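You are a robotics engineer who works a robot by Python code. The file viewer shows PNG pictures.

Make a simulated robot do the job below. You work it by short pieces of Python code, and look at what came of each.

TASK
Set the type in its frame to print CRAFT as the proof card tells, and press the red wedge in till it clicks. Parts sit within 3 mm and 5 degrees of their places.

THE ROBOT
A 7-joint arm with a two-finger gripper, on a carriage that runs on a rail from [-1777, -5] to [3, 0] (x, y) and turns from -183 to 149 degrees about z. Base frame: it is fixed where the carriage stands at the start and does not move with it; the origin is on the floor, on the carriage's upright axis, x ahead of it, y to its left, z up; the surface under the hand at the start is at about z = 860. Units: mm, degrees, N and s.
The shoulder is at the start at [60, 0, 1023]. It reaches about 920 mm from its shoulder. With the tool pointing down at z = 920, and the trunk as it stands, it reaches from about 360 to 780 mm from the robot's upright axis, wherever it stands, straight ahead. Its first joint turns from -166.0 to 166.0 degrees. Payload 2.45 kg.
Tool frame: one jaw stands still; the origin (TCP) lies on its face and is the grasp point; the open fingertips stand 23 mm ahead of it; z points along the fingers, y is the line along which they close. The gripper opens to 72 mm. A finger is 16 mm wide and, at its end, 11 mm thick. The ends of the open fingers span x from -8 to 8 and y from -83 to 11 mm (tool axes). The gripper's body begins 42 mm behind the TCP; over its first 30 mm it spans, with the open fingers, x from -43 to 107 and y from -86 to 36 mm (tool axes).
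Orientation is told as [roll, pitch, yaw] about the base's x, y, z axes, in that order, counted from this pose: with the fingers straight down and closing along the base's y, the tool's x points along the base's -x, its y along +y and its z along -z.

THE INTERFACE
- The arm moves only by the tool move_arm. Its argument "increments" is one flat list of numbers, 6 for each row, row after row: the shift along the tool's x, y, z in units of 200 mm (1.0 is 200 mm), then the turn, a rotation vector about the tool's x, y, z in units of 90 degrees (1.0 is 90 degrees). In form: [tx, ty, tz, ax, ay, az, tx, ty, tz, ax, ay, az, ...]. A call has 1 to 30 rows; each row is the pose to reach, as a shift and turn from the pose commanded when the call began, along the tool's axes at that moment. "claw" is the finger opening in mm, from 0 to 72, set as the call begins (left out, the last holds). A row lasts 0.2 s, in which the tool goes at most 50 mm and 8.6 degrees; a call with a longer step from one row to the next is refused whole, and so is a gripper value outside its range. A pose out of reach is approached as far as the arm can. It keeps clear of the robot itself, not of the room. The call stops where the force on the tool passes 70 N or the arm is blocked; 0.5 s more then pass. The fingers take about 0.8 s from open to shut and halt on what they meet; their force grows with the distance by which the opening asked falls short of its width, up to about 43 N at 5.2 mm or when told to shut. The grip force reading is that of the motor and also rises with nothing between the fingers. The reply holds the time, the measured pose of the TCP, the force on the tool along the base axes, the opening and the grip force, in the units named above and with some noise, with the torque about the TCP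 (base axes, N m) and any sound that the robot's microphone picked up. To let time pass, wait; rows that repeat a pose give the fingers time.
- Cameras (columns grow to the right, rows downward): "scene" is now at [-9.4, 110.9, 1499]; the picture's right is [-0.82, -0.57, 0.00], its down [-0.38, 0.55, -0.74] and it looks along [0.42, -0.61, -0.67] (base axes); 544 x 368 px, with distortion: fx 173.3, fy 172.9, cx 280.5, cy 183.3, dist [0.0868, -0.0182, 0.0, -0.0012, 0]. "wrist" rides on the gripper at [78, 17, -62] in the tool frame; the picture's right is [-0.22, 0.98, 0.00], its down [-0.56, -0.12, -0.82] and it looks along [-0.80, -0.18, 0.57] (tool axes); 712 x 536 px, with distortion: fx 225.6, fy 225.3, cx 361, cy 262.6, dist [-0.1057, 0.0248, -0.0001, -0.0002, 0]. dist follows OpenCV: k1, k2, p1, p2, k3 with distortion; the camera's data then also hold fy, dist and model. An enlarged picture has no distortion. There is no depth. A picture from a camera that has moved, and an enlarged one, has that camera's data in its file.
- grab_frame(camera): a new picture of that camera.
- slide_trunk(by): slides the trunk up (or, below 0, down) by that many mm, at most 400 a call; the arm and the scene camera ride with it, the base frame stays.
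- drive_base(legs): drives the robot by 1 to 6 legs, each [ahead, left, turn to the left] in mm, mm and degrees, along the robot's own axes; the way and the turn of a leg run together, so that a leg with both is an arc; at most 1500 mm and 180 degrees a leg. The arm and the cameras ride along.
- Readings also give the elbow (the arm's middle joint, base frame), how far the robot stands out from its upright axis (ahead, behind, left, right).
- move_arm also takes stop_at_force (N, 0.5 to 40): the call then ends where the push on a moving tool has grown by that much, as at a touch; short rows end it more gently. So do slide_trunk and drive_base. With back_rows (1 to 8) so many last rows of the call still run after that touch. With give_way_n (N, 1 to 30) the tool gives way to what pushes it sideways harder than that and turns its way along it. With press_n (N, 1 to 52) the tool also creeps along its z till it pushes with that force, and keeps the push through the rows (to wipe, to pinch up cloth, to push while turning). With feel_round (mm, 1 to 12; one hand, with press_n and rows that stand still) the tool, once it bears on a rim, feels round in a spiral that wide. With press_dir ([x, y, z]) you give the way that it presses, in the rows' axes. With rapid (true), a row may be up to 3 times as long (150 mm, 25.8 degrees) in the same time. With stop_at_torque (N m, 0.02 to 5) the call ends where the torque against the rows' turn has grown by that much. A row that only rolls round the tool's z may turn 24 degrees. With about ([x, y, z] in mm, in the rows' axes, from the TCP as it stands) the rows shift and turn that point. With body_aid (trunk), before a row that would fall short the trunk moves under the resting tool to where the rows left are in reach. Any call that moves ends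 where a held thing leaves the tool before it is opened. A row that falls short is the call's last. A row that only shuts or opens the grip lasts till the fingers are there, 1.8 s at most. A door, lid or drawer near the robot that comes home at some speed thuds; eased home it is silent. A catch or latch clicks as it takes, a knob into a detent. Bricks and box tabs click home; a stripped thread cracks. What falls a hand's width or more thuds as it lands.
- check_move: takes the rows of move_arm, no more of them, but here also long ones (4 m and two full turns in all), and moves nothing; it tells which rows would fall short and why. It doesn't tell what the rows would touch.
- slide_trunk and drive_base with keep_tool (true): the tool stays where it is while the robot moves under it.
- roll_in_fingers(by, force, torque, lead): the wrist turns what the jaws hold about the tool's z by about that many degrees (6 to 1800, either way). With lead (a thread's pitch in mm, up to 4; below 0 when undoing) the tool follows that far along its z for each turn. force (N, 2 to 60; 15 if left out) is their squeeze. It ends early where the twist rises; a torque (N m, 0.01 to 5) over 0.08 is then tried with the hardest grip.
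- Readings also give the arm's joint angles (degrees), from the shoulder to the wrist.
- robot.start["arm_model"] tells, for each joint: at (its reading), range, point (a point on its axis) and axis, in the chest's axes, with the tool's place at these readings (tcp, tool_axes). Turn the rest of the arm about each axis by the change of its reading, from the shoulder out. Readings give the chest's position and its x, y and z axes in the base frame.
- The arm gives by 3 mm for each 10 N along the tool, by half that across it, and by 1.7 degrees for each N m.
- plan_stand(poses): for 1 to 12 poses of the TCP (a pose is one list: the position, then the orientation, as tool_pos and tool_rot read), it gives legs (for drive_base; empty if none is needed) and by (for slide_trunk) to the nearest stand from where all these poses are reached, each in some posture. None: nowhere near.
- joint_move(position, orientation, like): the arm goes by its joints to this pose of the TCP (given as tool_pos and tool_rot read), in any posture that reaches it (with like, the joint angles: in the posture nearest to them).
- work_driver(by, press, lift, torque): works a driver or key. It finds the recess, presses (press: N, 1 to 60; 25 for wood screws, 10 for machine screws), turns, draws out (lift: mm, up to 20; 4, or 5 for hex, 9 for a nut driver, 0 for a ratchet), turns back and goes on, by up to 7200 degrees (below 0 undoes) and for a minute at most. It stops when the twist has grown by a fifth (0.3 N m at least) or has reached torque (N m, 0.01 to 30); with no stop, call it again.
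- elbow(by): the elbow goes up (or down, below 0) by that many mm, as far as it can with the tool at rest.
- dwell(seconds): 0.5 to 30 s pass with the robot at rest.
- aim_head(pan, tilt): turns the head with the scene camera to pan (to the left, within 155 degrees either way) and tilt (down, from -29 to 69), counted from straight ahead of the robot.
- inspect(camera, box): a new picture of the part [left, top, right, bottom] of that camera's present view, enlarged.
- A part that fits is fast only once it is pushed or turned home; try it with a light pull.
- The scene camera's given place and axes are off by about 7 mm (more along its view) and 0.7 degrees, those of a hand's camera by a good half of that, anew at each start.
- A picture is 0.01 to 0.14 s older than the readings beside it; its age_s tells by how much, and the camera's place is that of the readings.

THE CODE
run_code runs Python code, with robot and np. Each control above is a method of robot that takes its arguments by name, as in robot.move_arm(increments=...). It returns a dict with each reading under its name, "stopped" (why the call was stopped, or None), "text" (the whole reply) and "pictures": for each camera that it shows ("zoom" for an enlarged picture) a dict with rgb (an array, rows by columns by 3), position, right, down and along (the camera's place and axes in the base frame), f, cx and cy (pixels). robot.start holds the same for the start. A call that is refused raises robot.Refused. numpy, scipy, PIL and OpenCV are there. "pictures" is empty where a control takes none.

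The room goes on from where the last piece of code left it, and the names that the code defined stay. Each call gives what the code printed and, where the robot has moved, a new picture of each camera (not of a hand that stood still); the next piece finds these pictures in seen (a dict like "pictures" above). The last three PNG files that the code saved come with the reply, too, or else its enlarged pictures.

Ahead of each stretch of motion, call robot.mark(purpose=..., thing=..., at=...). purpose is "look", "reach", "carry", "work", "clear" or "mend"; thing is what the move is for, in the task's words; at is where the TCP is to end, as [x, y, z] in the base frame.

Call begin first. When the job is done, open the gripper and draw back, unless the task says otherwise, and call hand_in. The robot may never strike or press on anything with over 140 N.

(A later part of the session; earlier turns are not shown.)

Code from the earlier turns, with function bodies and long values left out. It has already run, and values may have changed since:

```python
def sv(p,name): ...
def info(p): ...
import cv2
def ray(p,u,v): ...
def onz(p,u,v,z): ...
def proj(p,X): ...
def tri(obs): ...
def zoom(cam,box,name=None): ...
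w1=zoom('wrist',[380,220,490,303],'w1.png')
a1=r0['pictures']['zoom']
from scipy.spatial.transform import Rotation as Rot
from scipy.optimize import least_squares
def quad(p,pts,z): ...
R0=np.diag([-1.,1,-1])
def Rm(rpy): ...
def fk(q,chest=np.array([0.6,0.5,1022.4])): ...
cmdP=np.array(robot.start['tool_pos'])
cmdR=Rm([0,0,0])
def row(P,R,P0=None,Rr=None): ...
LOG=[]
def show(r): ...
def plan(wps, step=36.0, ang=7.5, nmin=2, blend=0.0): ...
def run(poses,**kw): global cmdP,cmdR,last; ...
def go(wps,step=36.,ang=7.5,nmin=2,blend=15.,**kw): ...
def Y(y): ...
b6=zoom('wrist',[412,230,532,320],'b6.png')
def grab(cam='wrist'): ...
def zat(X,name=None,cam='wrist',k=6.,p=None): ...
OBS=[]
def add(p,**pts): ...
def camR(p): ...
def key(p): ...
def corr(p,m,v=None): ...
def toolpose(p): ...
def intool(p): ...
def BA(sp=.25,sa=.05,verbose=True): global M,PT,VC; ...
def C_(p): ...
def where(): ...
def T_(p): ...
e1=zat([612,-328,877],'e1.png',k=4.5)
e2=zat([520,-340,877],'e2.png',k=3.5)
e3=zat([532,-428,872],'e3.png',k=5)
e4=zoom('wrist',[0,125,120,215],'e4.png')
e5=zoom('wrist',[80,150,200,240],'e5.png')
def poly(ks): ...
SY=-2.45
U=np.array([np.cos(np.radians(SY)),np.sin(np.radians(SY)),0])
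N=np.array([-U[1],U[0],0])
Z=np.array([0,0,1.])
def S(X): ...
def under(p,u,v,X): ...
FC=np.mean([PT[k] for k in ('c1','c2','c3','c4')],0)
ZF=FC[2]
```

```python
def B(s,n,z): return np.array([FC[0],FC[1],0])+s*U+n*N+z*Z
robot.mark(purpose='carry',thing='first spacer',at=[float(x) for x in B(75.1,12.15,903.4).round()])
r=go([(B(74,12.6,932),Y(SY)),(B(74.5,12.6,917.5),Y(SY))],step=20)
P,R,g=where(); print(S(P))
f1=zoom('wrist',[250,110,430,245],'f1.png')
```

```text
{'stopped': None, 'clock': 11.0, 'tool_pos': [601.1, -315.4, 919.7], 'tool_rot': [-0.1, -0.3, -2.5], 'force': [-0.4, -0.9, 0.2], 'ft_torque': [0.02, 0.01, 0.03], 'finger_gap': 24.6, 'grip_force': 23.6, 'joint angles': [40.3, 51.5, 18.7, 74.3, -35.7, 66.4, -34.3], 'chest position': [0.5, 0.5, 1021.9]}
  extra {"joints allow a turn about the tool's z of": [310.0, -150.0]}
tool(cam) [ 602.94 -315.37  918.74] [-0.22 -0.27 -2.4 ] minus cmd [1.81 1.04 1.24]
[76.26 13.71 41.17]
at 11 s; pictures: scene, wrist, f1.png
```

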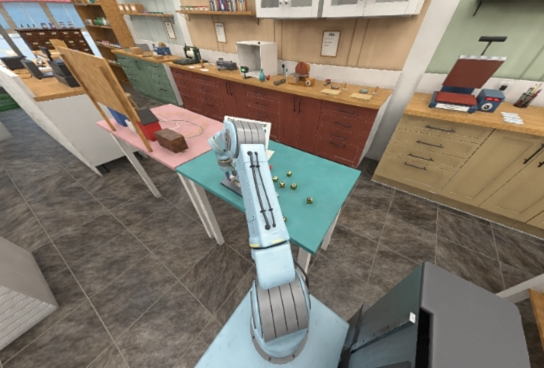

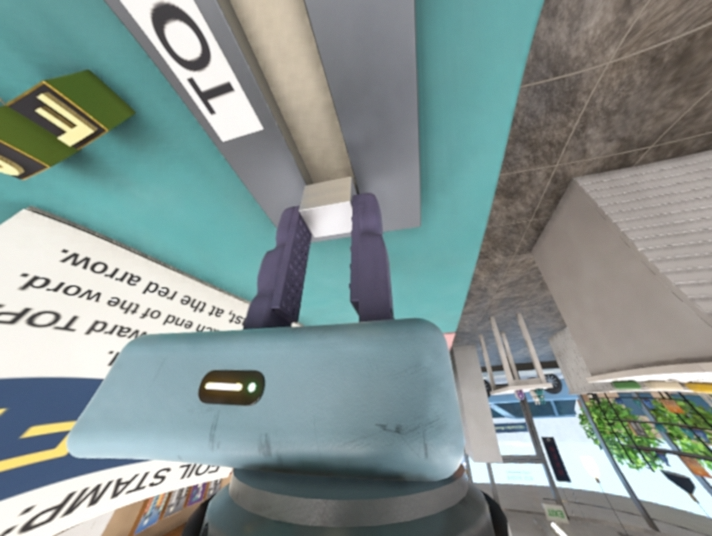

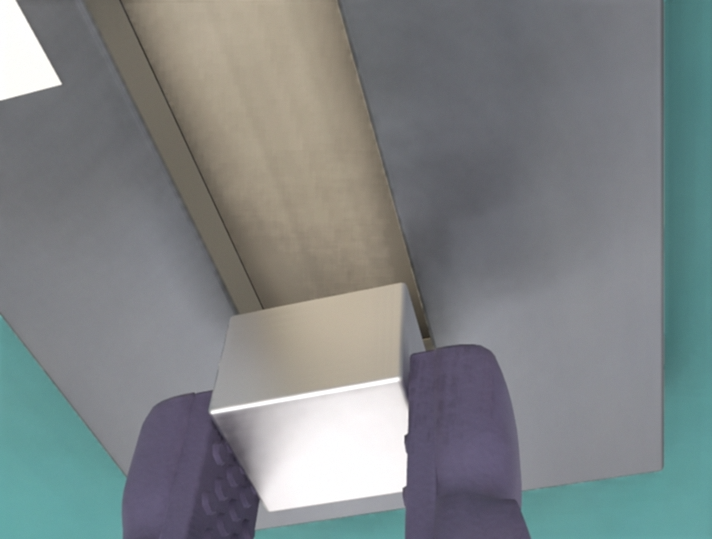

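```python
p=C_(f1)
print('edges',[S(onz(p,u,v,ZF)) for u,v in ((83,0),(238,313),(339,0),(435,345))],'c4',S(onz(p,663,469,ZF)),'l2',S(onz(p,62,84,ZF+.7)),'floor',S(onz(p,428,338,ZF-9.8)),S(onz(p,120,0,ZF-9.8)),S(onz(p,262,308,ZF-9.8)))
H=[onz(T_(f1),u,v,z) for u,v,z in ((209,413,16.2),(403,378,16.2),(267,512,16.2),(231,316,35.6),(405,282,35.6))]
print(H); print([S(P+R@h) for h in H])
for cp,cr,r in LOG: 
    Pf,Rf=fk(r['joint angles'],np.array(r['chest position'])); print(cp,'read',r['tool_pos']-cp,'fk',Pf-cp)
```

```text
edges [array([ 30.17, -12.38,   0.  ]), array([ 70.42, -12.38,   0.  ]), array([36.09, 14.39,  0.  ]), array([82.2 , 14.48,  0.  ])] c4 [117.34  48.31   0.  ] l2 [ 36.9  -19.08   0.7 ] floor [88.13 11.92 -9.8 ] [ 33.74 -12.43  -9.8 ] [ 76.81 -12.55  -9.8 ]
[array([  9.45, -24.71,  16.2 ]), array([ 9.47,  0.45, 16.2 ]), array([ -9.83, -24.85,  16.2 ]), array([  9.49, -24.64,  35.6 ]), array([ 9.35,  0.25, 35.6 ])]
[array([ 66.92, -11.06,  25.02]), array([66.87, 14.09, 24.92]), array([ 86.2 , -11.19,  25.11]), array([ 66.97, -11.07,   5.62]), array([67.08, 13.82,  5.53])]
[ 262. -307. 1000.] read [-1.9  0.8 -0.6] fk [-0.38 -0.01  0.26]
[ 338. -270.  922.] read [-0.4  1.   0.7] fk [ 0.42  1.67 -0.62]
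[ 333.9 -270.5  895. ] read [0.7 0.8 0. ] fk [0.93 0.99 0.54]
[ 333.9 -270.5  895. ] read [0.7 0.8 0. ] fk [0.93 0.99 0.54]
[ 560.  -313.5  945. ] read [ 0.7 -0.4  1. ] fk [ 1.35 -0.42  0.54]
[ 601.13 -316.41  917.5 ] read [-0.03  1.01  2.2 ] fk [0.36 1.06 1.03]
at 11 s; pictures: none, as the robot has not moved
```

```python
add(f1,c4=(663,469),l2=(62,84))
f2=zoom('wrist',[150,20,330,155],'f2.png')
r=go([(B(75.3,12.2,914.5),Y(SY)),(B(75.3,12.2,902.8),Y(SY))],step=5,blend=1,stop_at_force=5)
P,R,g=where(); print(S(P))
f3=zoom('wrist',[250,110,430,245],'f3.png')
```

```text
{'stopped': None, 'clock': 12.4, 'tool_pos': [602.9, -316.8, 902.0], 'tool_rot': [-0.1, -0.2, -2.5], 'force': [-0.4, -0.1, -0.1], 'ft_torque': [0.03, 0.03, 0.02], 'finger_gap': 24.6, 'grip_force': 24.4, 'joint angles': [40.2, 52.8, 18.4, 74.4, -35.5, 64.7, -33.6], 'chest position': [0.6, 0.5, 1021.9]}
  extra {"joints allow a turn about the tool's z of": [310.0, -150.0]}
tool(cam) [ 602.56 -316.93  902.96] [-0.27 -0.2  -2.39] minus cmd [ 0.65 -0.08  0.16]
[75.96 12.14 25.4 ]
at 12 s; pictures: scene, wrist, f2.png, f3.png
```

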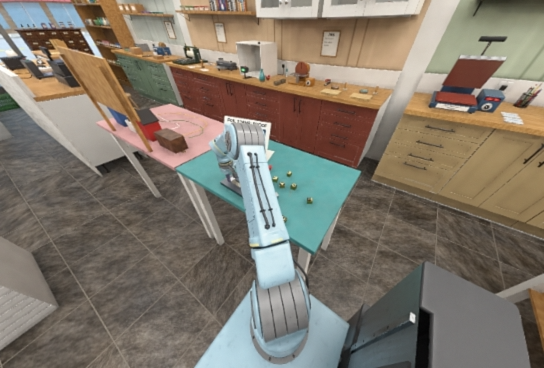

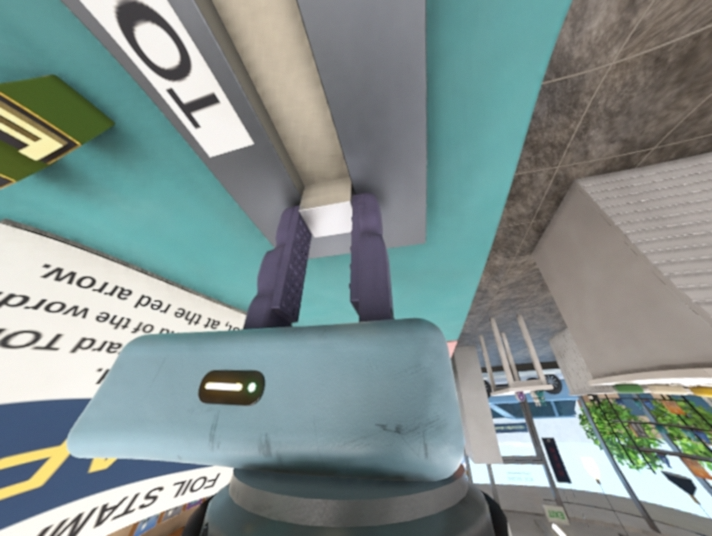

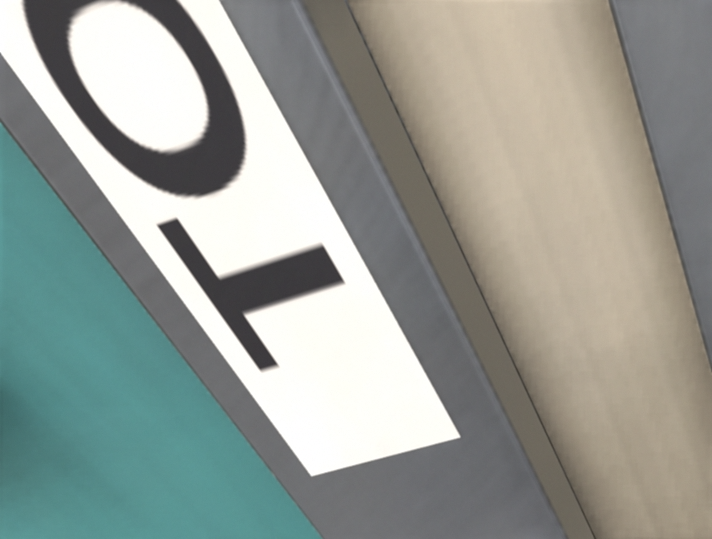

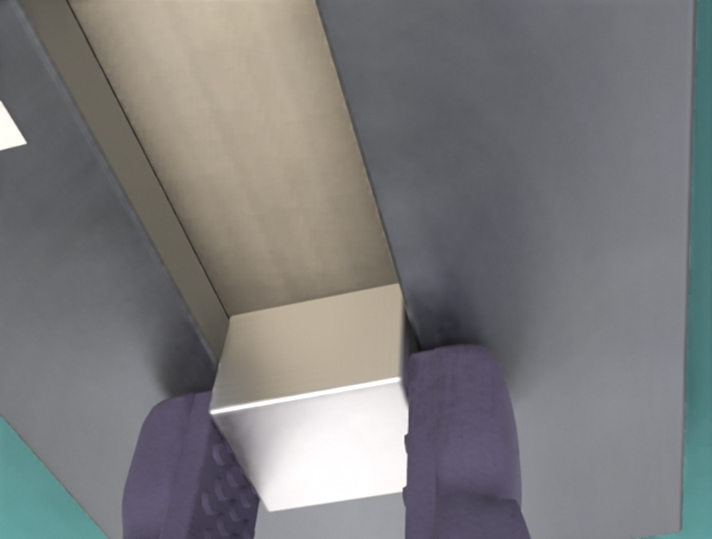

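```python
add(f2,l2=(461,437),l4=(311,476))
from scipy.ndimage import map_coordinates,gaussian_filter
def Bz(s,n,h): return B(s,n,ZF+h)
def edgefit(pics,segs,x0=np.zeros(6),prior=(1.5,.12),rng=(14,5,3),name=None,occ=None):
    # fit one view correction so that the model segments fall on picture edges
    x=x0.copy(); ims=[gaussian_filter(p['rgb'].astype(float),(1,1,0)) for p in pics]
    for rg in rng:
        m=[]
        for i,p in enumerate(pics):
            q=corr(p,M,x); Hh,Ww=p['rgb'].shape[:2]
            for j,(A_,B_) in enumerate(segs):
                L=np.linalg.norm(B_-A_)
                for t in np.linspace(.06,.94,max(8,int(L/3))):
                    X=A_+(B_-A_)*t
                    if (X-q['position'])@q['along']<15: continue
                    a=proj(q,X); d=proj(q,X+(B_-A_)/L)-a; n=np.array([-d[1],d[0]])/np.linalg.norm(d)
                    if not(rg+2<a[0]<Ww-rg-2 and rg+2<a[1]<Hh-rg-2): continue
                    if occ and occ(q,X): continue
                    ts=np.arange(-rg,rg+.01,.25); pts=a+ts[:,None]*n
                    v=np.array([map_coordinates(ims[i][:,:,c],[pts[:,1],pts[:,0]],order=1) for c in range(3)])
                    gr=np.linalg.norm(v[:,4:]-v[:,:-4],axis=0); k=gr.argmax()
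                    if gr[k]>5 and 0<k<len(gr)-1: m.append((i,X,pts[k+2],n,j))
        def f(x):
            Q=[corr(p,M,x) for p in pics]
            return np.r_[[(proj(Q[i],X)-a)@n/2 for i,X,a,n,j in m],x[:3]/prior[0],x[3:]/prior[1]]
        x=least_squares(f,x,loss='cauchy',f_scale=max(1,rg/4)).x
    e=f(x)[:len(m)]*2
    print('fit',x,'n',len(m),'med',np.median(np.abs(e)).round(2),{j:(sum(mm[4]==j for mm in m),round(float(np.median([ee for ee,mm in zip(e,m) if mm[4]==j])),1)) for j in sorted({mm[4] for mm in m})})
    return x
def rect(s0,s1,n0,n1,h): 
    c=[Bz(s0,n0,h),Bz(s1,n0,h),Bz(s1,n1,h),Bz(s0,n1,h)]; return [(c[i],c[(i+1)%4]) for i in range(4)]
FSEG=rect(-115,115,-47.05,47.05,0)+rect(-34.6,35.25,-42.35,-20.15,.65)
def occ(q,X):
    r=X-q['position']; u=361+225.6*(r@q['right'])/(r@q['along']); v=262.6+225.3*(r@q['down'])/(r@q['along'])
    return cv2.pointPolygonTest(np.array([[296,176],[358,170],[382,190],[398,330],[235,335],[255,250],[274,205]],np.float32),(float(u),float(v)),False)>=0 or v>312
def frameview():
    ps=[zoom('wrist',b) for b in ([290,160,470,295],[160,140,340,275],[120,20,300,155],[290,20,470,155])]
    x=edgefit(ps,FSEG,occ=occ,rng=(22,8,4)); VC[key(ps[0])]=x
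    P,R=toolpose(ps[0]); Rv=Rot.from_rotvec(x[3:],degrees=True).as_matrix(); c=corr(ps[0],M)['position']
    P=c+x[:3]+Rv@(P-c); R=Rv@R
    print('tool in slot axes',S(P),'cmd',S(cmdP),Rot.from_matrix(R@R0).as_euler('xyz',degrees=True)); return P,R
P,R=frameview(); print([S(P+R@h) for h in H])
p=C_(f3); print([S(onz(p,u,v,ZF+h)) for u,v,h in ((70,0,-9.8),(229,315,-9.8),(22,0,0),(217,360,0),(317,0,0),(421,345,0),(681,531,0),(27,143,.65))])
```

```text
fit [-0.12 -0.49  0.91  0.22  0.33  0.1 ] n 115 med 0.43 {0: (33, -0.8), 1: (7, -0.2), 2: (33, 0.1), 4: (14, 1.6), 5: (16, -0.1), 6: (12, -0.5)}
tool in slot axes [75.52 12.01 25.8 ] cmd [75.3  12.2  25.23] [-0.06  0.13 -2.29]
[array([ 66.1 , -12.74,   9.65]), array([66.01, 12.41,  9.62]), array([ 85.38, -12.83,   9.6 ]), array([ 66.02, -12.7 ,  -9.75]), array([66.09, 12.19, -9.78])]
[array([ 27.51, -13.05,  -9.8 ]), array([ 65.84, -12.93,  -9.8 ]), array([ 24.04, -12.97,   0.  ]), array([ 65.61, -13.01,   0.  ]), array([29.83, 13.4 ,  0.  ]), array([69.07, 13.79,  0.  ]), array([114.89,  47.37,   0.  ]), array([ 35.23, -19.97,   0.65])]
at 12 s; pictures: 086_zoom.png, 087_zoom.png, 088_zoom.png
```

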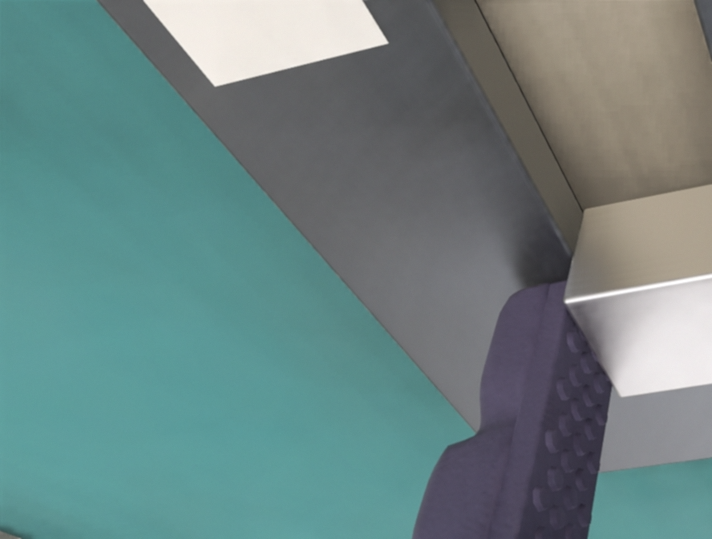

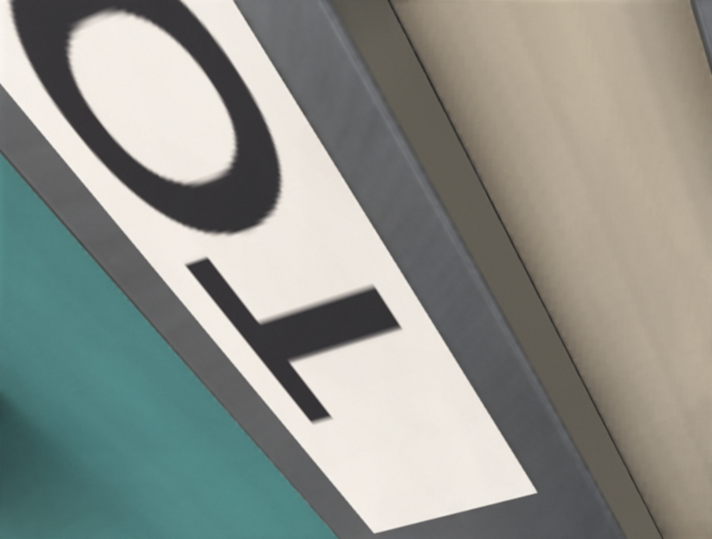

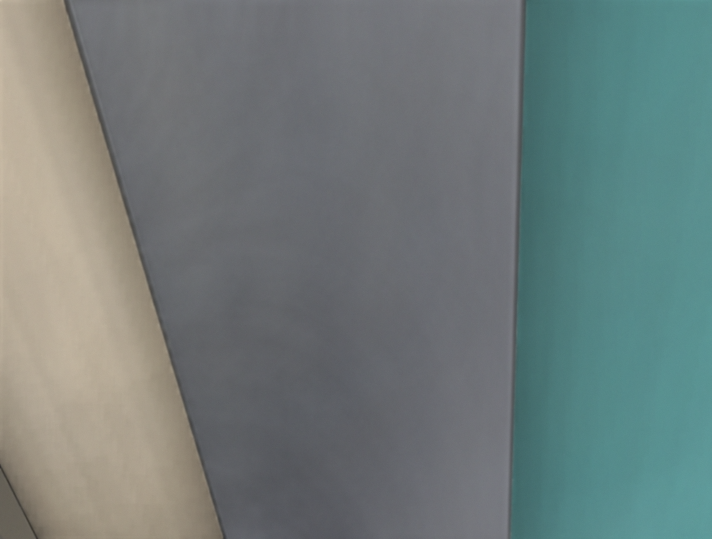

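```python
def grasp_at(c,yaw,z,gap=2.3):
    a=np.radians(yaw+90); return np.array([c[0]+(12.5+gap)*np.cos(a),c[1]+(12.5+gap)*np.sin(a),z])
def release(thing,claw=38):
    robot.mark(purpose='clear',thing=thing,at=[float(x) for x in cmdP.round()])
    return run([(cmdP,cmdR)],claw=claw)
def mark(purpose,thing,P): robot.mark(purpose=purpose,thing=thing,at=[float(x) for x in np.round(P)])
release('first spacer')
cT=np.array([195.9,-439.6]); yT=-60.8
mark('reach','type T',grasp_at(cT,yT,895))
r=go([(cmdP+N*1.5+Z*40,cmdR),(grasp_at(cT,yT,945),Y(yT)),(grasp_at(cT,yT,920),Y(yT))],blend=22,step=42)
P,R,g=where()
g1=zoom('wrist',[255,135,395,240],'g1.png')
```

```text
{'stopped': None, 'clock': 13.0, 'tool_pos': [603.0, -316.5, 902.1], 'tool_rot': [0.1, 0.0, -2.4], 'force': [-0.2, 1.6, 0.4], 'ft_torque': [0.02, -0.02, 0.0], 'finger_gap': 38.4, 'grip_force': 0.1, 'joint angles': [40.2, 52.9, 18.5, 74.1, -35.5, 65.3, -34.0], 'chest position': [0.6, 0.6, 1021.9]}
  extra {'mean force': [0.06, 0.53, 0.19], "joints allow a turn about the tool's z of": [310.0, -150.0]}
{'stopped': None, 'clock': 16.1, 'tool_pos': [208.0, -432.0, 919.3], 'tool_rot': [-0.2, -0.2, -60.7], 'force': [-0.2, -0.7, 1.0], 'ft_torque': [0.01, -0.02, -0.02], 'finger_gap': 38.4, 'grip_force': 0.0, 'joint angles': [76.3, 31.4, 7.1, 114.7, -16.8, 39.6, -14.4], 'chest position': [0.5, 0.6, 1021.9]}
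  extra {"joints allow a turn about the tool's z of": [320.0, -190.0]}
tool(cam) [ 210.03 -431.68  920.57] [ -0.07  -0.11 -60.81] minus cmd [1.21 0.7  0.57]
at 16 s; pictures: scene, wrist, g1.png
```

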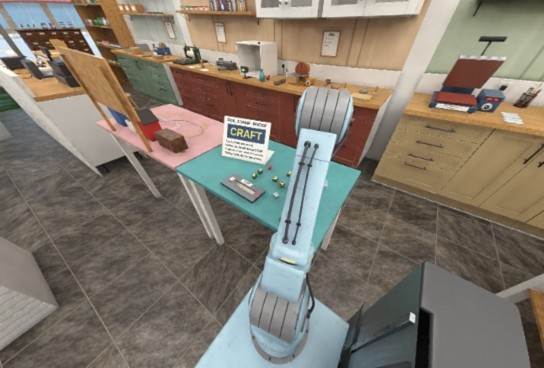

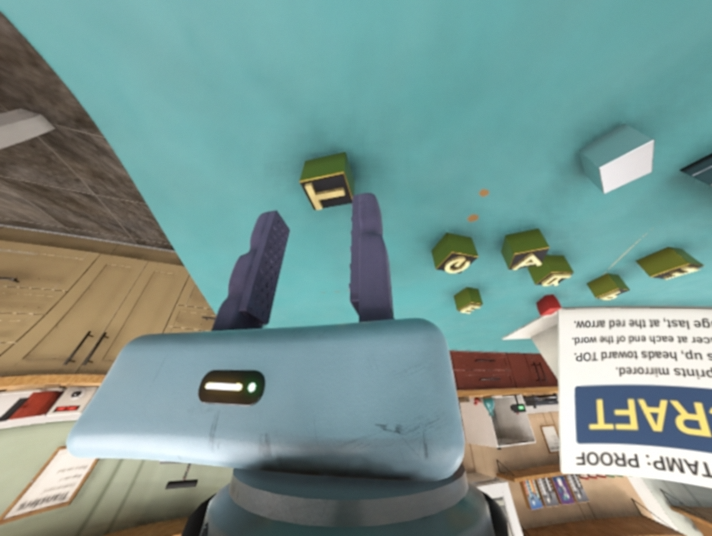

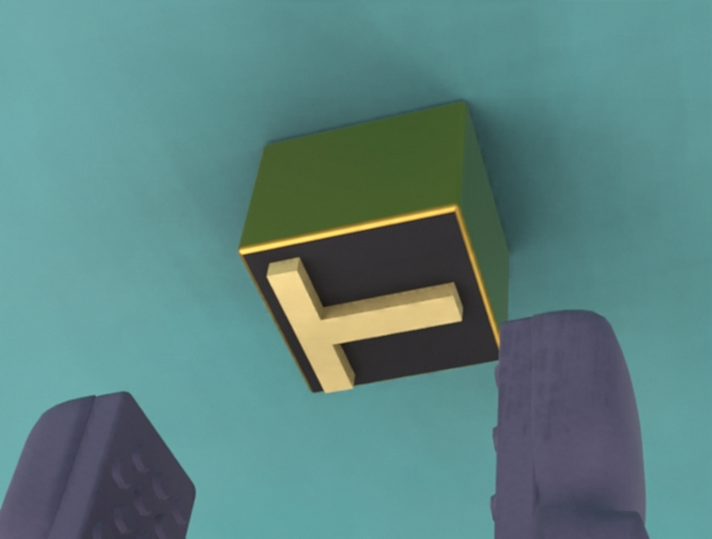

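```python
def boxfit(p,tl,tr,fl,bl,br,h=20.6,w=None,L=25.0):
    # block in tool axes: near face x, y of the fixed-jaw side, top z, yaw, width, height, tilts
    q=T_(p)
    def pts(x):
        Rr=Rot.from_euler('xyz',[x[6],x[7],x[3]],degrees=True).as_matrix()
        return [x[:3]+Rr@np.array(v) for v in ((0,-L,0),(0,0,0),(-x[4],-L,0),(0,-L,x[5]),(0,0,x[5]),(-x[4],-L,x[5]),(-x[4],0,x[5]))]
    def f(x): return np.r_[np.concatenate([proj(q,X)-a for X,a in zip(pts(x),(tl,tr,fl,bl,br)) if a is not None]),(x[5]-h)/.1,(x[4]-(w or 21))/(.1 if w else 20),x[6]/.5,x[7]/.5]
    s=least_squares(f,[10,0,20,0,w or 21,h,0,0]); x=s.x
    print('near x,y,top z',x[:3],'yaw',x[3].round(2),'w,h',x[4:6],'tilt',x[6:],'centre x',(x[0]-x[4]/2).round(2),'res',np.abs(s.fun).max().round(1))
    return x,pts(x)
x,_=boxfit(g1,(238,250),(459,206),(312,393),(266,143),(466,98))
zat([540,-326,877],'g2.png',cam='scene',k=10); g3=zoom('wrist',[420,215,580,335],'g3.png')
```

```text
near x,y,top z [10.11 -3.39 39.75] yaw 0.04 w,h [21.02 20.65] tilt [-0.31  0.36] centre x -0.4 res 0.9
at 16 s; pictures: g2.png, g3.png
```

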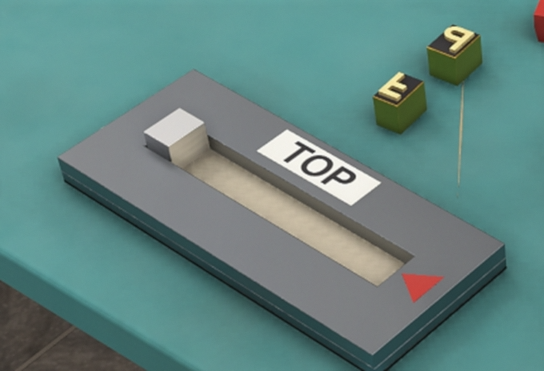

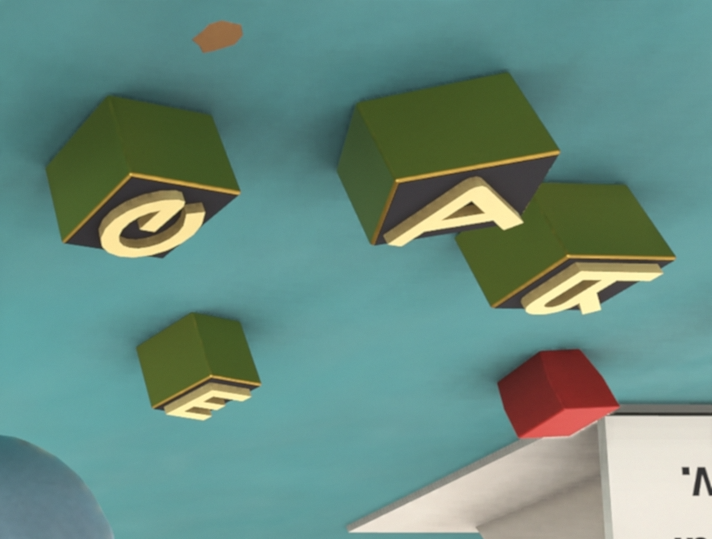

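```python
def take(x,thing,ztop=15.2,gap=2.0,claw=21.5,dx=0):
    Pg=cmdP+cmdR@np.array([x[0]-x[4]/2+dx+np.radians(x[3])*12.5,x[1]+gap-np.radians(x[3])*x[4]/2,x[2]-ztop]); Rg=cmdR@Rot.from_euler('z',x[3],degrees=True).as_matrix()
    print('grasp',Pg); assert 893.5<Pg[2]<897.5
    mark('reach',thing,Pg); go([(Pg,Rg)],step=14)
    return run([(cmdP,cmdR)],claw=claw)
r=take(x,'type T')
h1=zoom('wrist',[270,160,390,250],'h1.png')
```

```text
grasp [ 207.79 -433.4   895.45]
{'stopped': None, 'clock': 17.1, 'tool_pos': [207.8, -434.3, 896.3], 'tool_rot': [-0.2, -0.1, -60.6], 'force': [-0.1, 0.6, -1.3], 'ft_torque': [0.02, -0.02, -0.04], 'finger_gap': 38.4, 'grip_force': 0.1, 'joint angles': [75.9, 34.3, 6.4, 115.2, -16.3, 35.8, -13.1], 'chest position': [0.6, 0.4, 1021.9]}
  extra {"joints allow a turn about the tool's z of": [320.0, -200.0]}
{'stopped': None, 'clock': 17.8, 'tool_pos': [207.6, -434.3, 896.6], 'tool_rot': [-0.1, -0.1, -61.1], 'force': [0.3, 0.8, 0.6], 'ft_torque': [-0.01, 0.01, 0.01], 'finger_gap': 24.5, 'grip_force': 25.3, 'joint angles': [75.8, 34.2, 6.2, 115.2, -16.2, 35.8, -12.7], 'chest position': [0.5, 0.5, 1021.9]}
  extra {'mean force': [-0.12, -0.1, 0.06], "joints allow a turn about the tool's z of": [320.0, -200.0]}
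at 18 s; pictures: scene, wrist, h1.png
```

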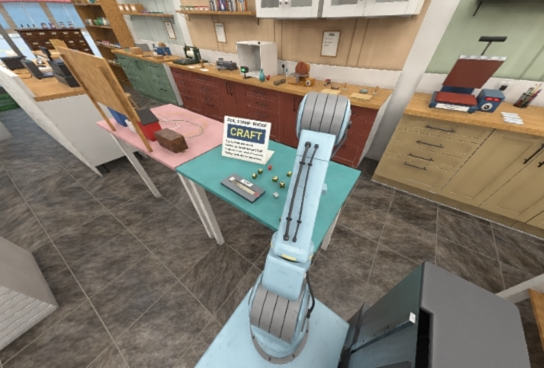

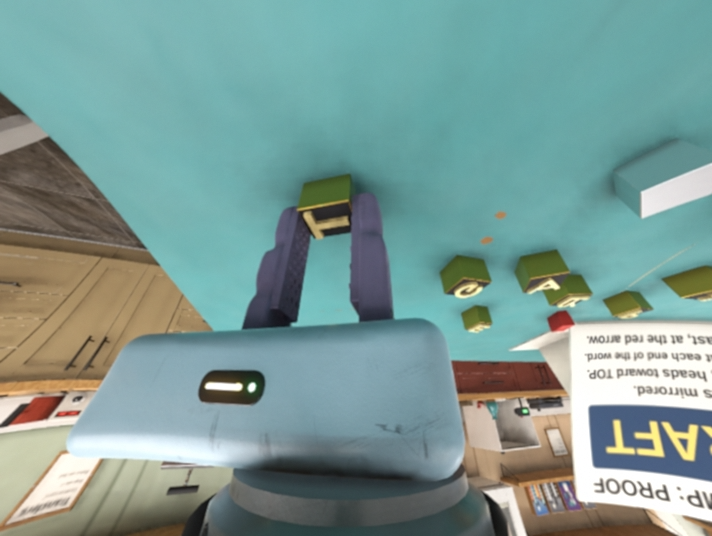

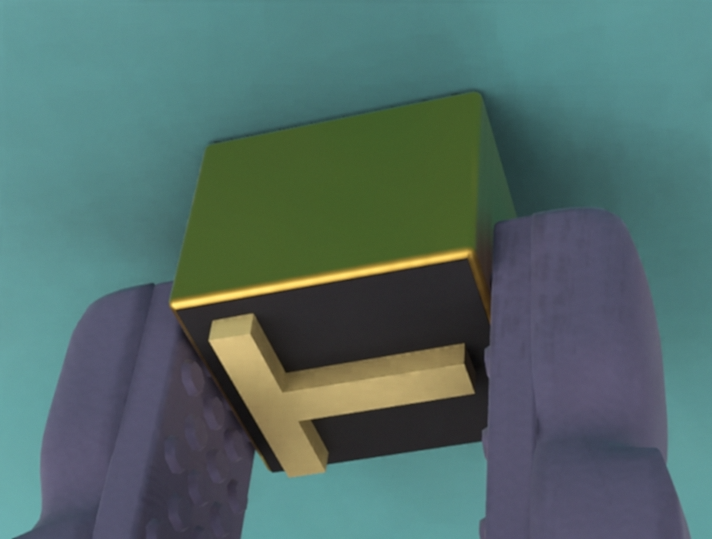

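```python
xb,Hb=boxfit(h1,(169,303),(472,250),(272,473),(207,144),(482,89))
def carry(xb,sfar,thing,yaw=SY,mid=None):
    # sfar: where the block's far face is to end
    s=sfar-(xb[4]-xb[0]); n=12.5-xb[1]; zb=xb[2]+xb[5]
    mark('carry',thing,B(s,n,ZF-9.9+zb))
    w=[(cmdP+Z*45,cmdR)]+(mid or [])+[(B(s-5,n,942),Y(yaw)),(B(s-2,n,ZF+4+zb),Y(yaw))]
    return go(w,blend=20,step=40)
r=carry(xb,65.5,'type T')
P,R=frameview(); print([S(P+R@h) for h in Hb])
h2=zoom('wrist',[270,160,390,250],'h2.png'); h3=zoom('wrist',[250,110,430,245],'h3.png')
```

```text
near x,y,top z [11.12  0.1  15.54] yaw -0.08 w,h [21.13 20.56] tilt [-0.46  0.03] centre x 0.55 res 1.1
{'stopped': None, 'clock': 20.8, 'tool_pos': [579.7, -315.4, 919.2], 'tool_rot': [0.2, -0.1, -2.5], 'force': [0.0, -0.4, -1.1], 'ft_torque': [0.02, 0.03, 0.02], 'finger_gap': 24.5, 'grip_force': 24.4, 'joint angles': [42.1, 49.4, 19.1, 79.2, -34.8, 63.6, -33.7], 'chest position': [0.6, 0.4, 1022.6]}
  extra {"joints allow a turn about the tool's z of": [310.0, -150.0]}
fit [ 0.66 -0.53  0.99  0.26  0.34  0.11] n 136 med 0.57 {0: (36, -1.5), 1: (7, -0.4), 2: (39, 0.0), 4: (24, 1.5), 5: (8, 0.2), 6: (22, -0.6)}
tool in slot axes [54.75 12.06 40.67] cmd [53.49 12.4  40.1 ] [ 0.42  0.26 -2.32]
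[array([ 43.65, -12.74,  24.79]), array([43.56, 12.26, 25.18]), array([ 64.78, -12.66,  24.69]), array([ 43.55, -12.43,   4.24]), array([43.46, 12.57,  4.62]), array([ 64.68, -12.35,   4.13]), array([64.59, 12.65,  4.52])]
at 21 s; pictures: scene, wrist, h2.png, h3.png
```

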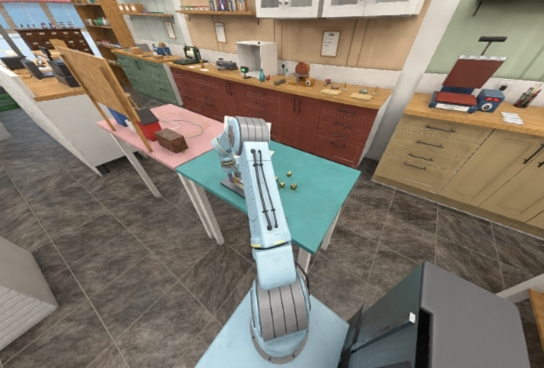

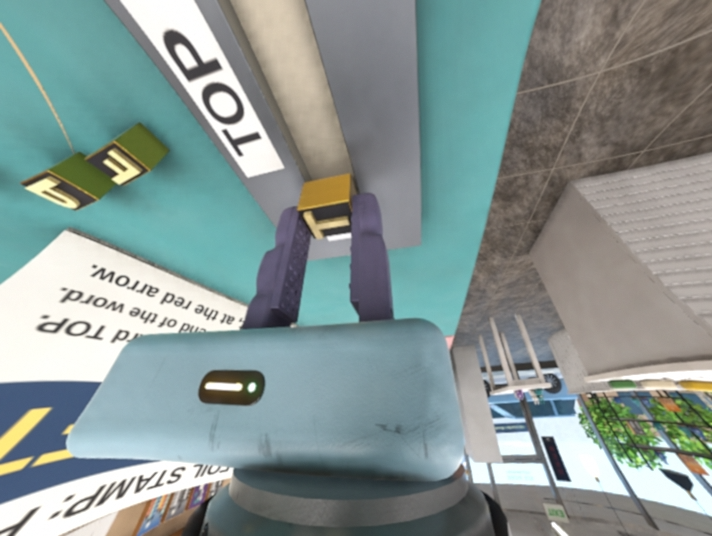

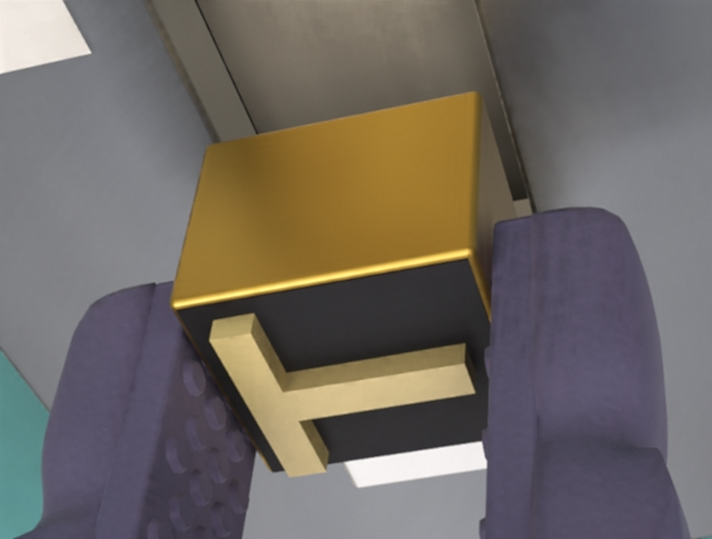

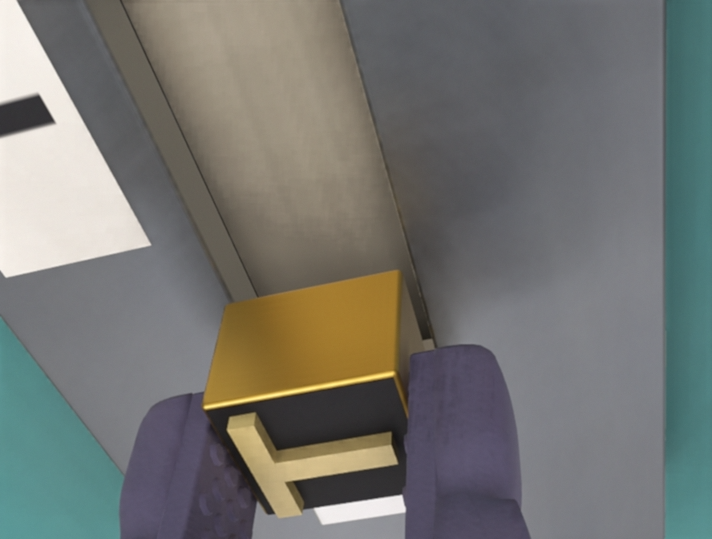

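```python
p=C_(h2); print('spacer far top',S(onz(p,358,488,ZF+9.65)),'near foot',S(onz(p,520,200,ZF-9.8)))
def insert(P,R,Hb,sfar,extra=.4):
    Sx=np.array([S(P+R@h) for h in Hb]); ds=sfar-Sx[5:7,0].mean(); dn=0-Sx[3:7,1].mean(); dz=-9.8-Sx[3:7,2].mean()-extra
    print('shift',ds,dn,dz); assert abs(ds)<4 and abs(dn)<3
    Q=cmdP+ds*U+dn*N
    return go([(Q-.4*U-Z*2,cmdR),(Q+Z*dz,cmdR)],step=5,blend=1,stop_at_force=5)
r=insert(P,R,Hb,65.5)
P,R=frameview(); print([S(P+R@h) for h in Hb])
h4=zoom('wrist',[270,160,390,250],'h4.png')
```

```text
spacer far top [ 85.1  -12.38   9.65] near foot [65.93 10.73 -9.8 ]
shift 0.8684246512611082 -0.11005287915109907 -14.577113142353523
{'stopped': None, 'clock': 22.1, 'tool_pos': [581.3, -316.1, 905.0], 'tool_rot': [0.1, -0.1, -2.5], 'force': [1.5, 0.3, -0.5], 'ft_torque': [-0.04, 0.01, -0.02], 'finger_gap': 24.5, 'grip_force': 24.3, 'joint angles': [42.0, 50.5, 18.8, 79.6, -34.6, 61.7, -32.9], 'chest position': [0.5, 0.5, 1022.6]}
  extra {"joints allow a turn about the tool's z of": [310.0, -150.0]}
fit [-0.66 -1.54  0.    0.14  0.36 -0.02] n 133 med 0.47 {0: (31, -1.5), 1: (7, -0.2), 2: (40, 0.1), 4: (24, 1.4), 5: (8, 0.1), 6: (23, -0.5)}
tool in slot axes [54.65 12.03 26.78] cmd [54.36 12.29 25.52] [ 0.24  0.23 -2.35]
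[array([ 43.55, -12.82,  10.98]), array([43.47, 12.18, 11.28]), array([ 64.68, -12.75,  10.88]), array([ 43.46, -12.57,  -9.58]), array([43.38, 12.43, -9.27]), array([ 64.58, -12.5 ,  -9.67]), array([64.51, 12.5 , -9.37])]
at 22 s; pictures: scene, wrist, h4.png
```

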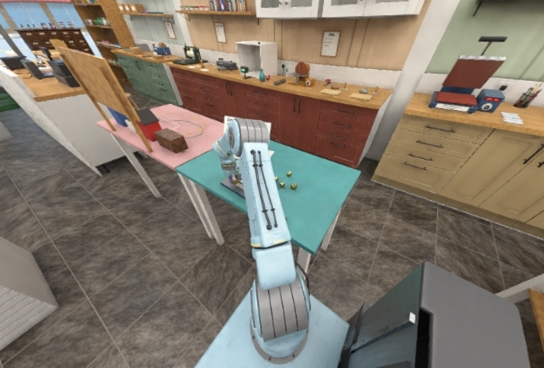

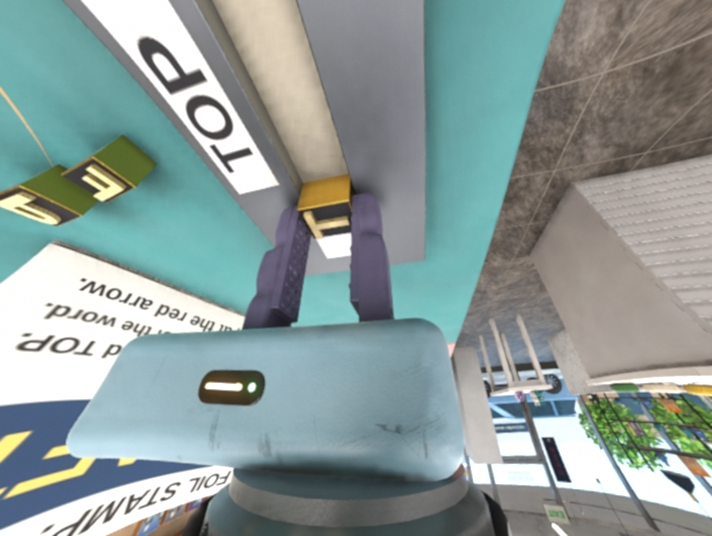

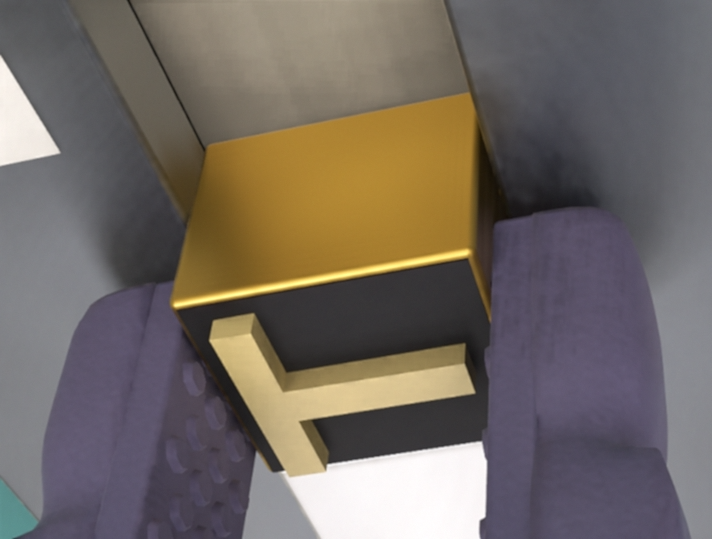

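```python
release('type T',claw=36)
cF=(PT['Fb']+PT['Fd'])/2; yF=4.7-180; print(cF)
ps=plan([(cmdP+N*1.5+Z*38,cmdR),(grasp_at(cF,yF,938),Y(yF+4)),(grasp_at(cF,yF,920),Y(yF))],step=40,ang=8.3,blend=18)
chk=robot.check_move(increments=[float(v) for P_,R_ in ps for v in row(P_,R_)])['text']; print(len(ps),chk)
assert 'every row' in chk
mark('reach','type F',grasp_at(cF,yF,895))
r=run(ps)
P,R,g=where()
i1=zoom('wrist',[255,135,395,240],'i1.png')
```

```text
{'stopped': None, 'clock': 22.7, 'tool_pos': [580.1, -316.4, 903.3], 'tool_rot': [0.1, -0.1, -2.5], 'force': [0.3, 0.8, 1.0], 'ft_torque': [0.02, 0.01, 0.0], 'finger_gap': 35.3, 'grip_force': 0.1, 'joint angles': [41.9, 50.6, 18.8, 79.7, -34.6, 61.6, -32.8], 'chest position': [0.6, 0.6, 1022.6]}
  extra {'mean force': [-0.06, 0.28, 0.68], "joints allow a turn about the tool's z of": [310.0, -150.0]}
[ 531.44 -428.04  880.44]
24 every row is in reach
{'stopped': None, 'clock': 28.0, 'tool_pos': [532.4, -443.1, 920.9], 'tool_rot': [-0.2, 0.1, -175.4], 'force': [0.1, 0.3, 0.0], 'ft_torque': [0.0, -0.01, 0.03], 'finger_gap': 35.3, 'grip_force': 0.1, 'joint angles': [32.6, 55.2, -21.7, 66.9, 0.2, 72.5, 99.8], 'chest position': [-0.1, -0.1, 1023.3]}
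  extra {"joints allow a turn about the tool's z of": [140.0, -300.0]}
tool(cam) [ 532.39 -442.64  921.46] [  -0.24   -0.06 -175.32] minus cmd [-0.26  0.16  1.46]
at 28 s; pictures: scene, wrist, i1.png
```

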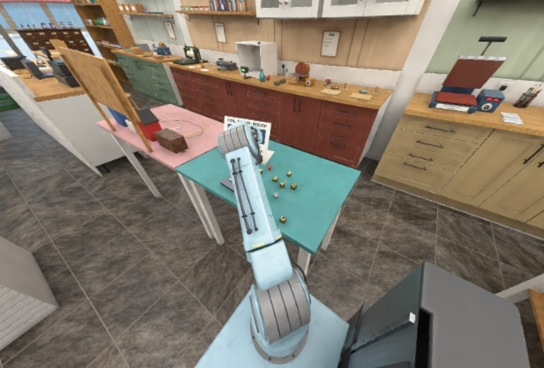

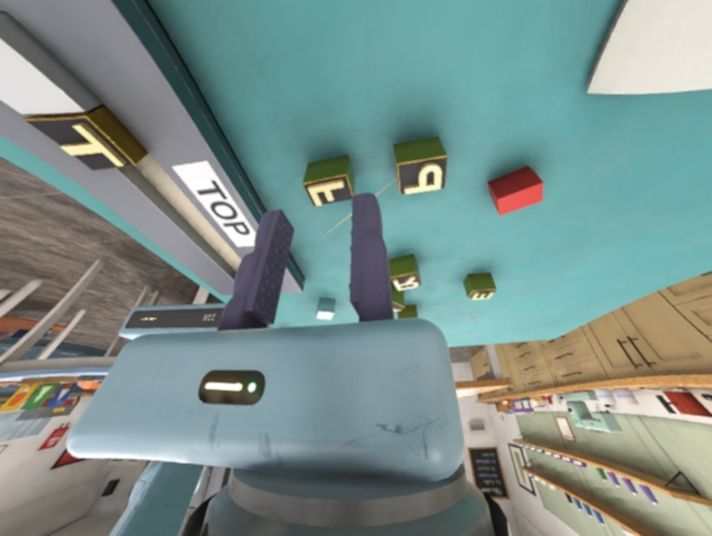

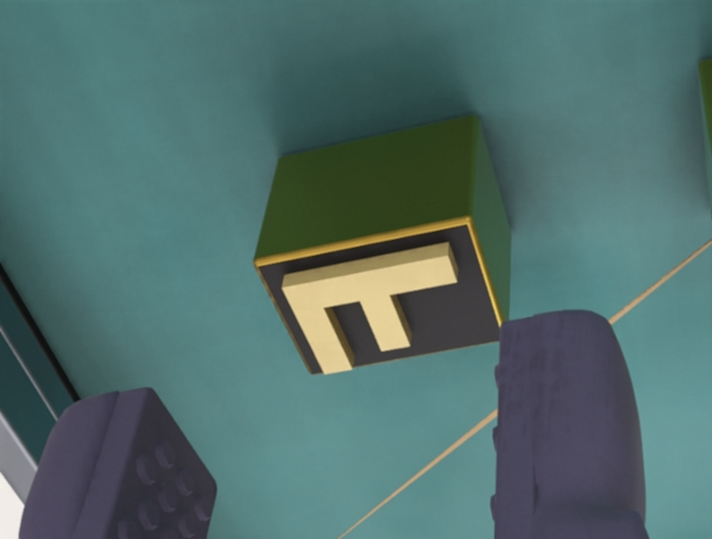

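```python
i2=zoom('wrist',[455,145,575,235],'i2.png'); i3=zoom('wrist',[15,70,175,190],'i3.png'); i0=seen['wrist']
x,_=boxfit(i1,(253,261),(470,215),(311,375),(280,156),(478,112))
r=take(x,'type F')
i4=zoom('wrist',[270,160,390,250],'i4.png')
```

```text
near x,y,top z [ 8.35 -2.66 40.3 ] yaw -0.42 w,h [16.58 20.61] tilt [-0.39 -0.38] centre x 0.06 res 0.8
grasp [ 532.56 -442.2   894.9 ]
{'stopped': None, 'clock': 29.2, 'tool_pos': [532.1, -443.6, 895.5], 'tool_rot': [-0.2, -0.1, -174.7], 'force': [-0.5, 0.6, 0.2], 'ft_torque': [0.01, 0.02, -0.01], 'finger_gap': 35.3, 'grip_force': 0.0, 'joint angles': [32.7, 57.1, -21.2, 67.7, 1.7, 69.3, 99.9], 'chest position': [-0.0, -0.1, 1023.3]}
  extra {"joints allow a turn about the tool's z of": [140.0, -310.0]}
{'stopped': None, 'clock': 29.9, 'tool_pos': [532.0, -443.6, 895.5], 'tool_rot': [-0.2, -0.1, -174.7], 'force': [0.7, -0.1, 0.3], 'ft_torque': [0.02, -0.03, 0.02], 'finger_gap': 24.9, 'grip_force': 24.5, 'joint angles': [32.7, 57.1, -21.2, 67.7, 1.8, 69.3, 99.9], 'chest position': [-0.0, -0.1, 1023.2]}
  extra {'mean force': [-0.08, -0.09, -0.06], "joints allow a turn about the tool's z of": [140.0, -310.0]}
at 30 s; pictures: scene, wrist, i2.png, i3.png, i4.png
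```

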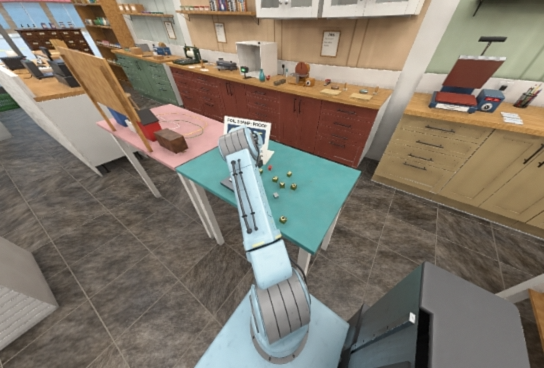

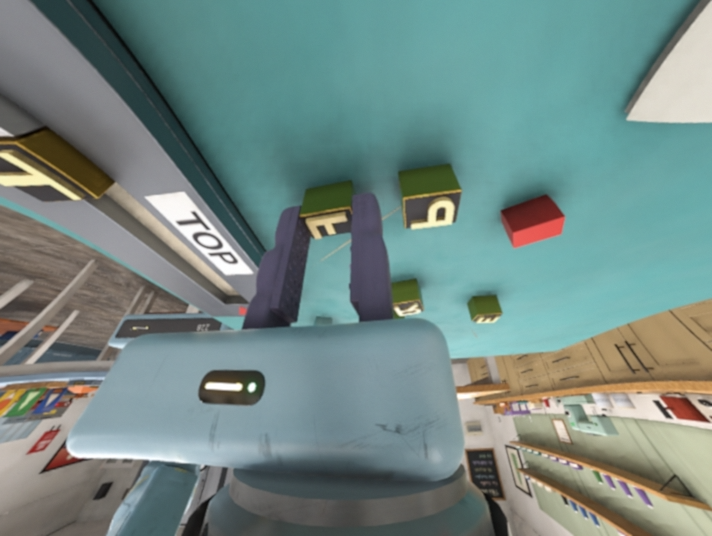

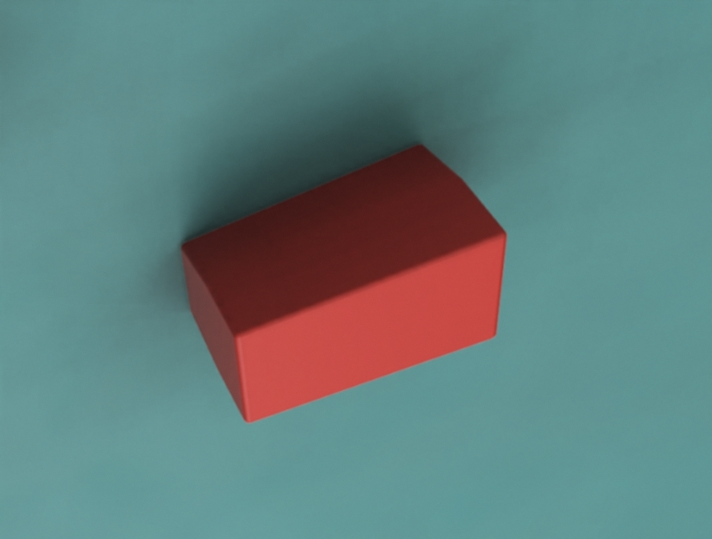

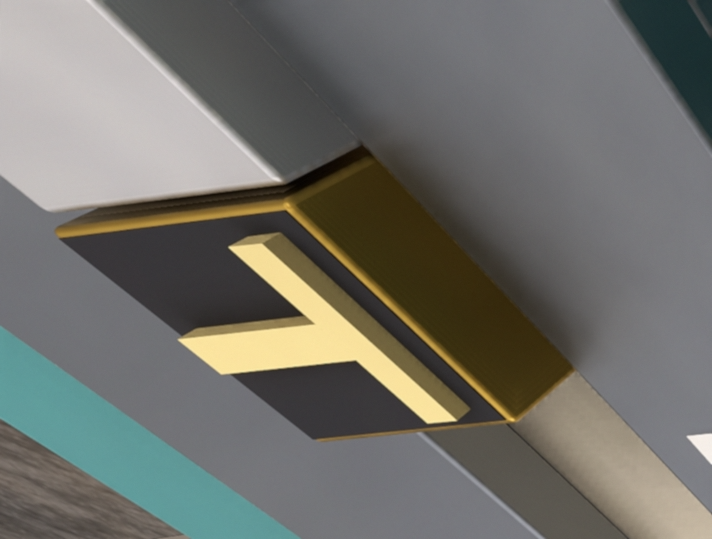

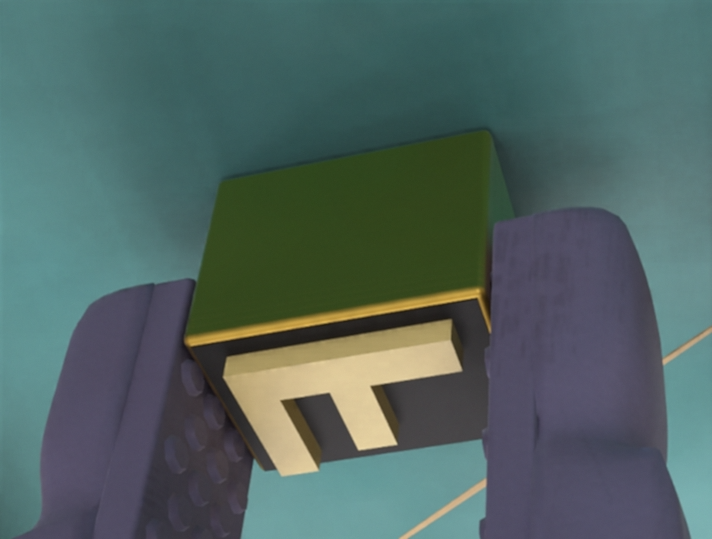

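```python
add(i2,Wb=(236,335),Wc=(507,232),Wd=(496,337),Wa=(246,424),Wb0=(180,245),Wc0=(422,143))
xb,Hb=boxfit(i4,(182,340),(485,286),(264,471),(221,179),(490,127))
def carry(xb,sfar,thing,yaw=SY,mid=None,ang=7.5):
    s=sfar-(xb[4]-xb[0]); n=12.5-xb[1]; zb=xb[2]+xb[5]
    mark('carry',thing,B(s,n,ZF-9.9+zb))
    w=[(cmdP+Z*45,cmdR)]+(mid or [])+[(B(s-6,n,942),Y(yaw)),(B(s-2,n,ZF+4+zb),Y(yaw))]
    ps=plan(w,blend=18,step=40,ang=ang)
    chk=robot.check_move(increments=[float(v) for P_,R_ in ps for v in row(P_,R_)])['text']; print(len(ps),chk); assert 'every row' in chk
    return run(ps)
r=carry(xb,43.0,'type F',ang=8.3)
P,R=frameview(); print([S(P+R@h) for h in Hb])
j1=zoom('wrist',[270,160,390,250],'j1.png')
```

```text
near x,y,top z [ 8.53  0.37 14.21] yaw -0.11 w,h [16.41 20.56] tilt [-0.16 -0.45] centre x 0.33 res 1.6
24 every row is in reach
{'stopped': None, 'clock': 35.2, 'tool_pos': [559.8, -315.0, 917.4], 'tool_rot': [0.1, -0.1, -2.5], 'force': [0.7, 0.2, -0.7], 'ft_torque': [-0.04, -0.01, -0.01], 'finger_gap': 24.3, 'grip_force': 24.2, 'joint angles': [43.9, 47.3, 19.6, 84.1, -34.4, 60.4, -32.5], 'chest position': [0.2, 0.5, 1021.9]}
  extra {"joints allow a turn about the tool's z of": [320.0, -150.0]}
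fit [ 0.85 -0.83  0.81  0.49  0.32  0.14] n 155 med 0.58 {0: (39, -1.3), 1: (7, -1.6), 2: (47, 0.2), 4: (27, 2.1), 5: (2, 0.4), 6: (25, -0.7), 7: (8, -0.0)}
tool in slot axes [34.2  11.93 39.5 ] cmd [33.12 12.13 38.77] [ 0.47  0.23 -2.49]
[array([ 25.64, -12.57,  25.06]), array([25.61, 12.42, 25.34]), array([ 42.06, -12.55,  25.12]), array([ 25.72, -12.35,   4.5 ]), array([25.69, 12.65,  4.77]), array([ 42.14, -12.33,   4.56]), array([42.11, 12.67,  4.84])]
at 35 s; pictures: scene, wrist, j1.png
```

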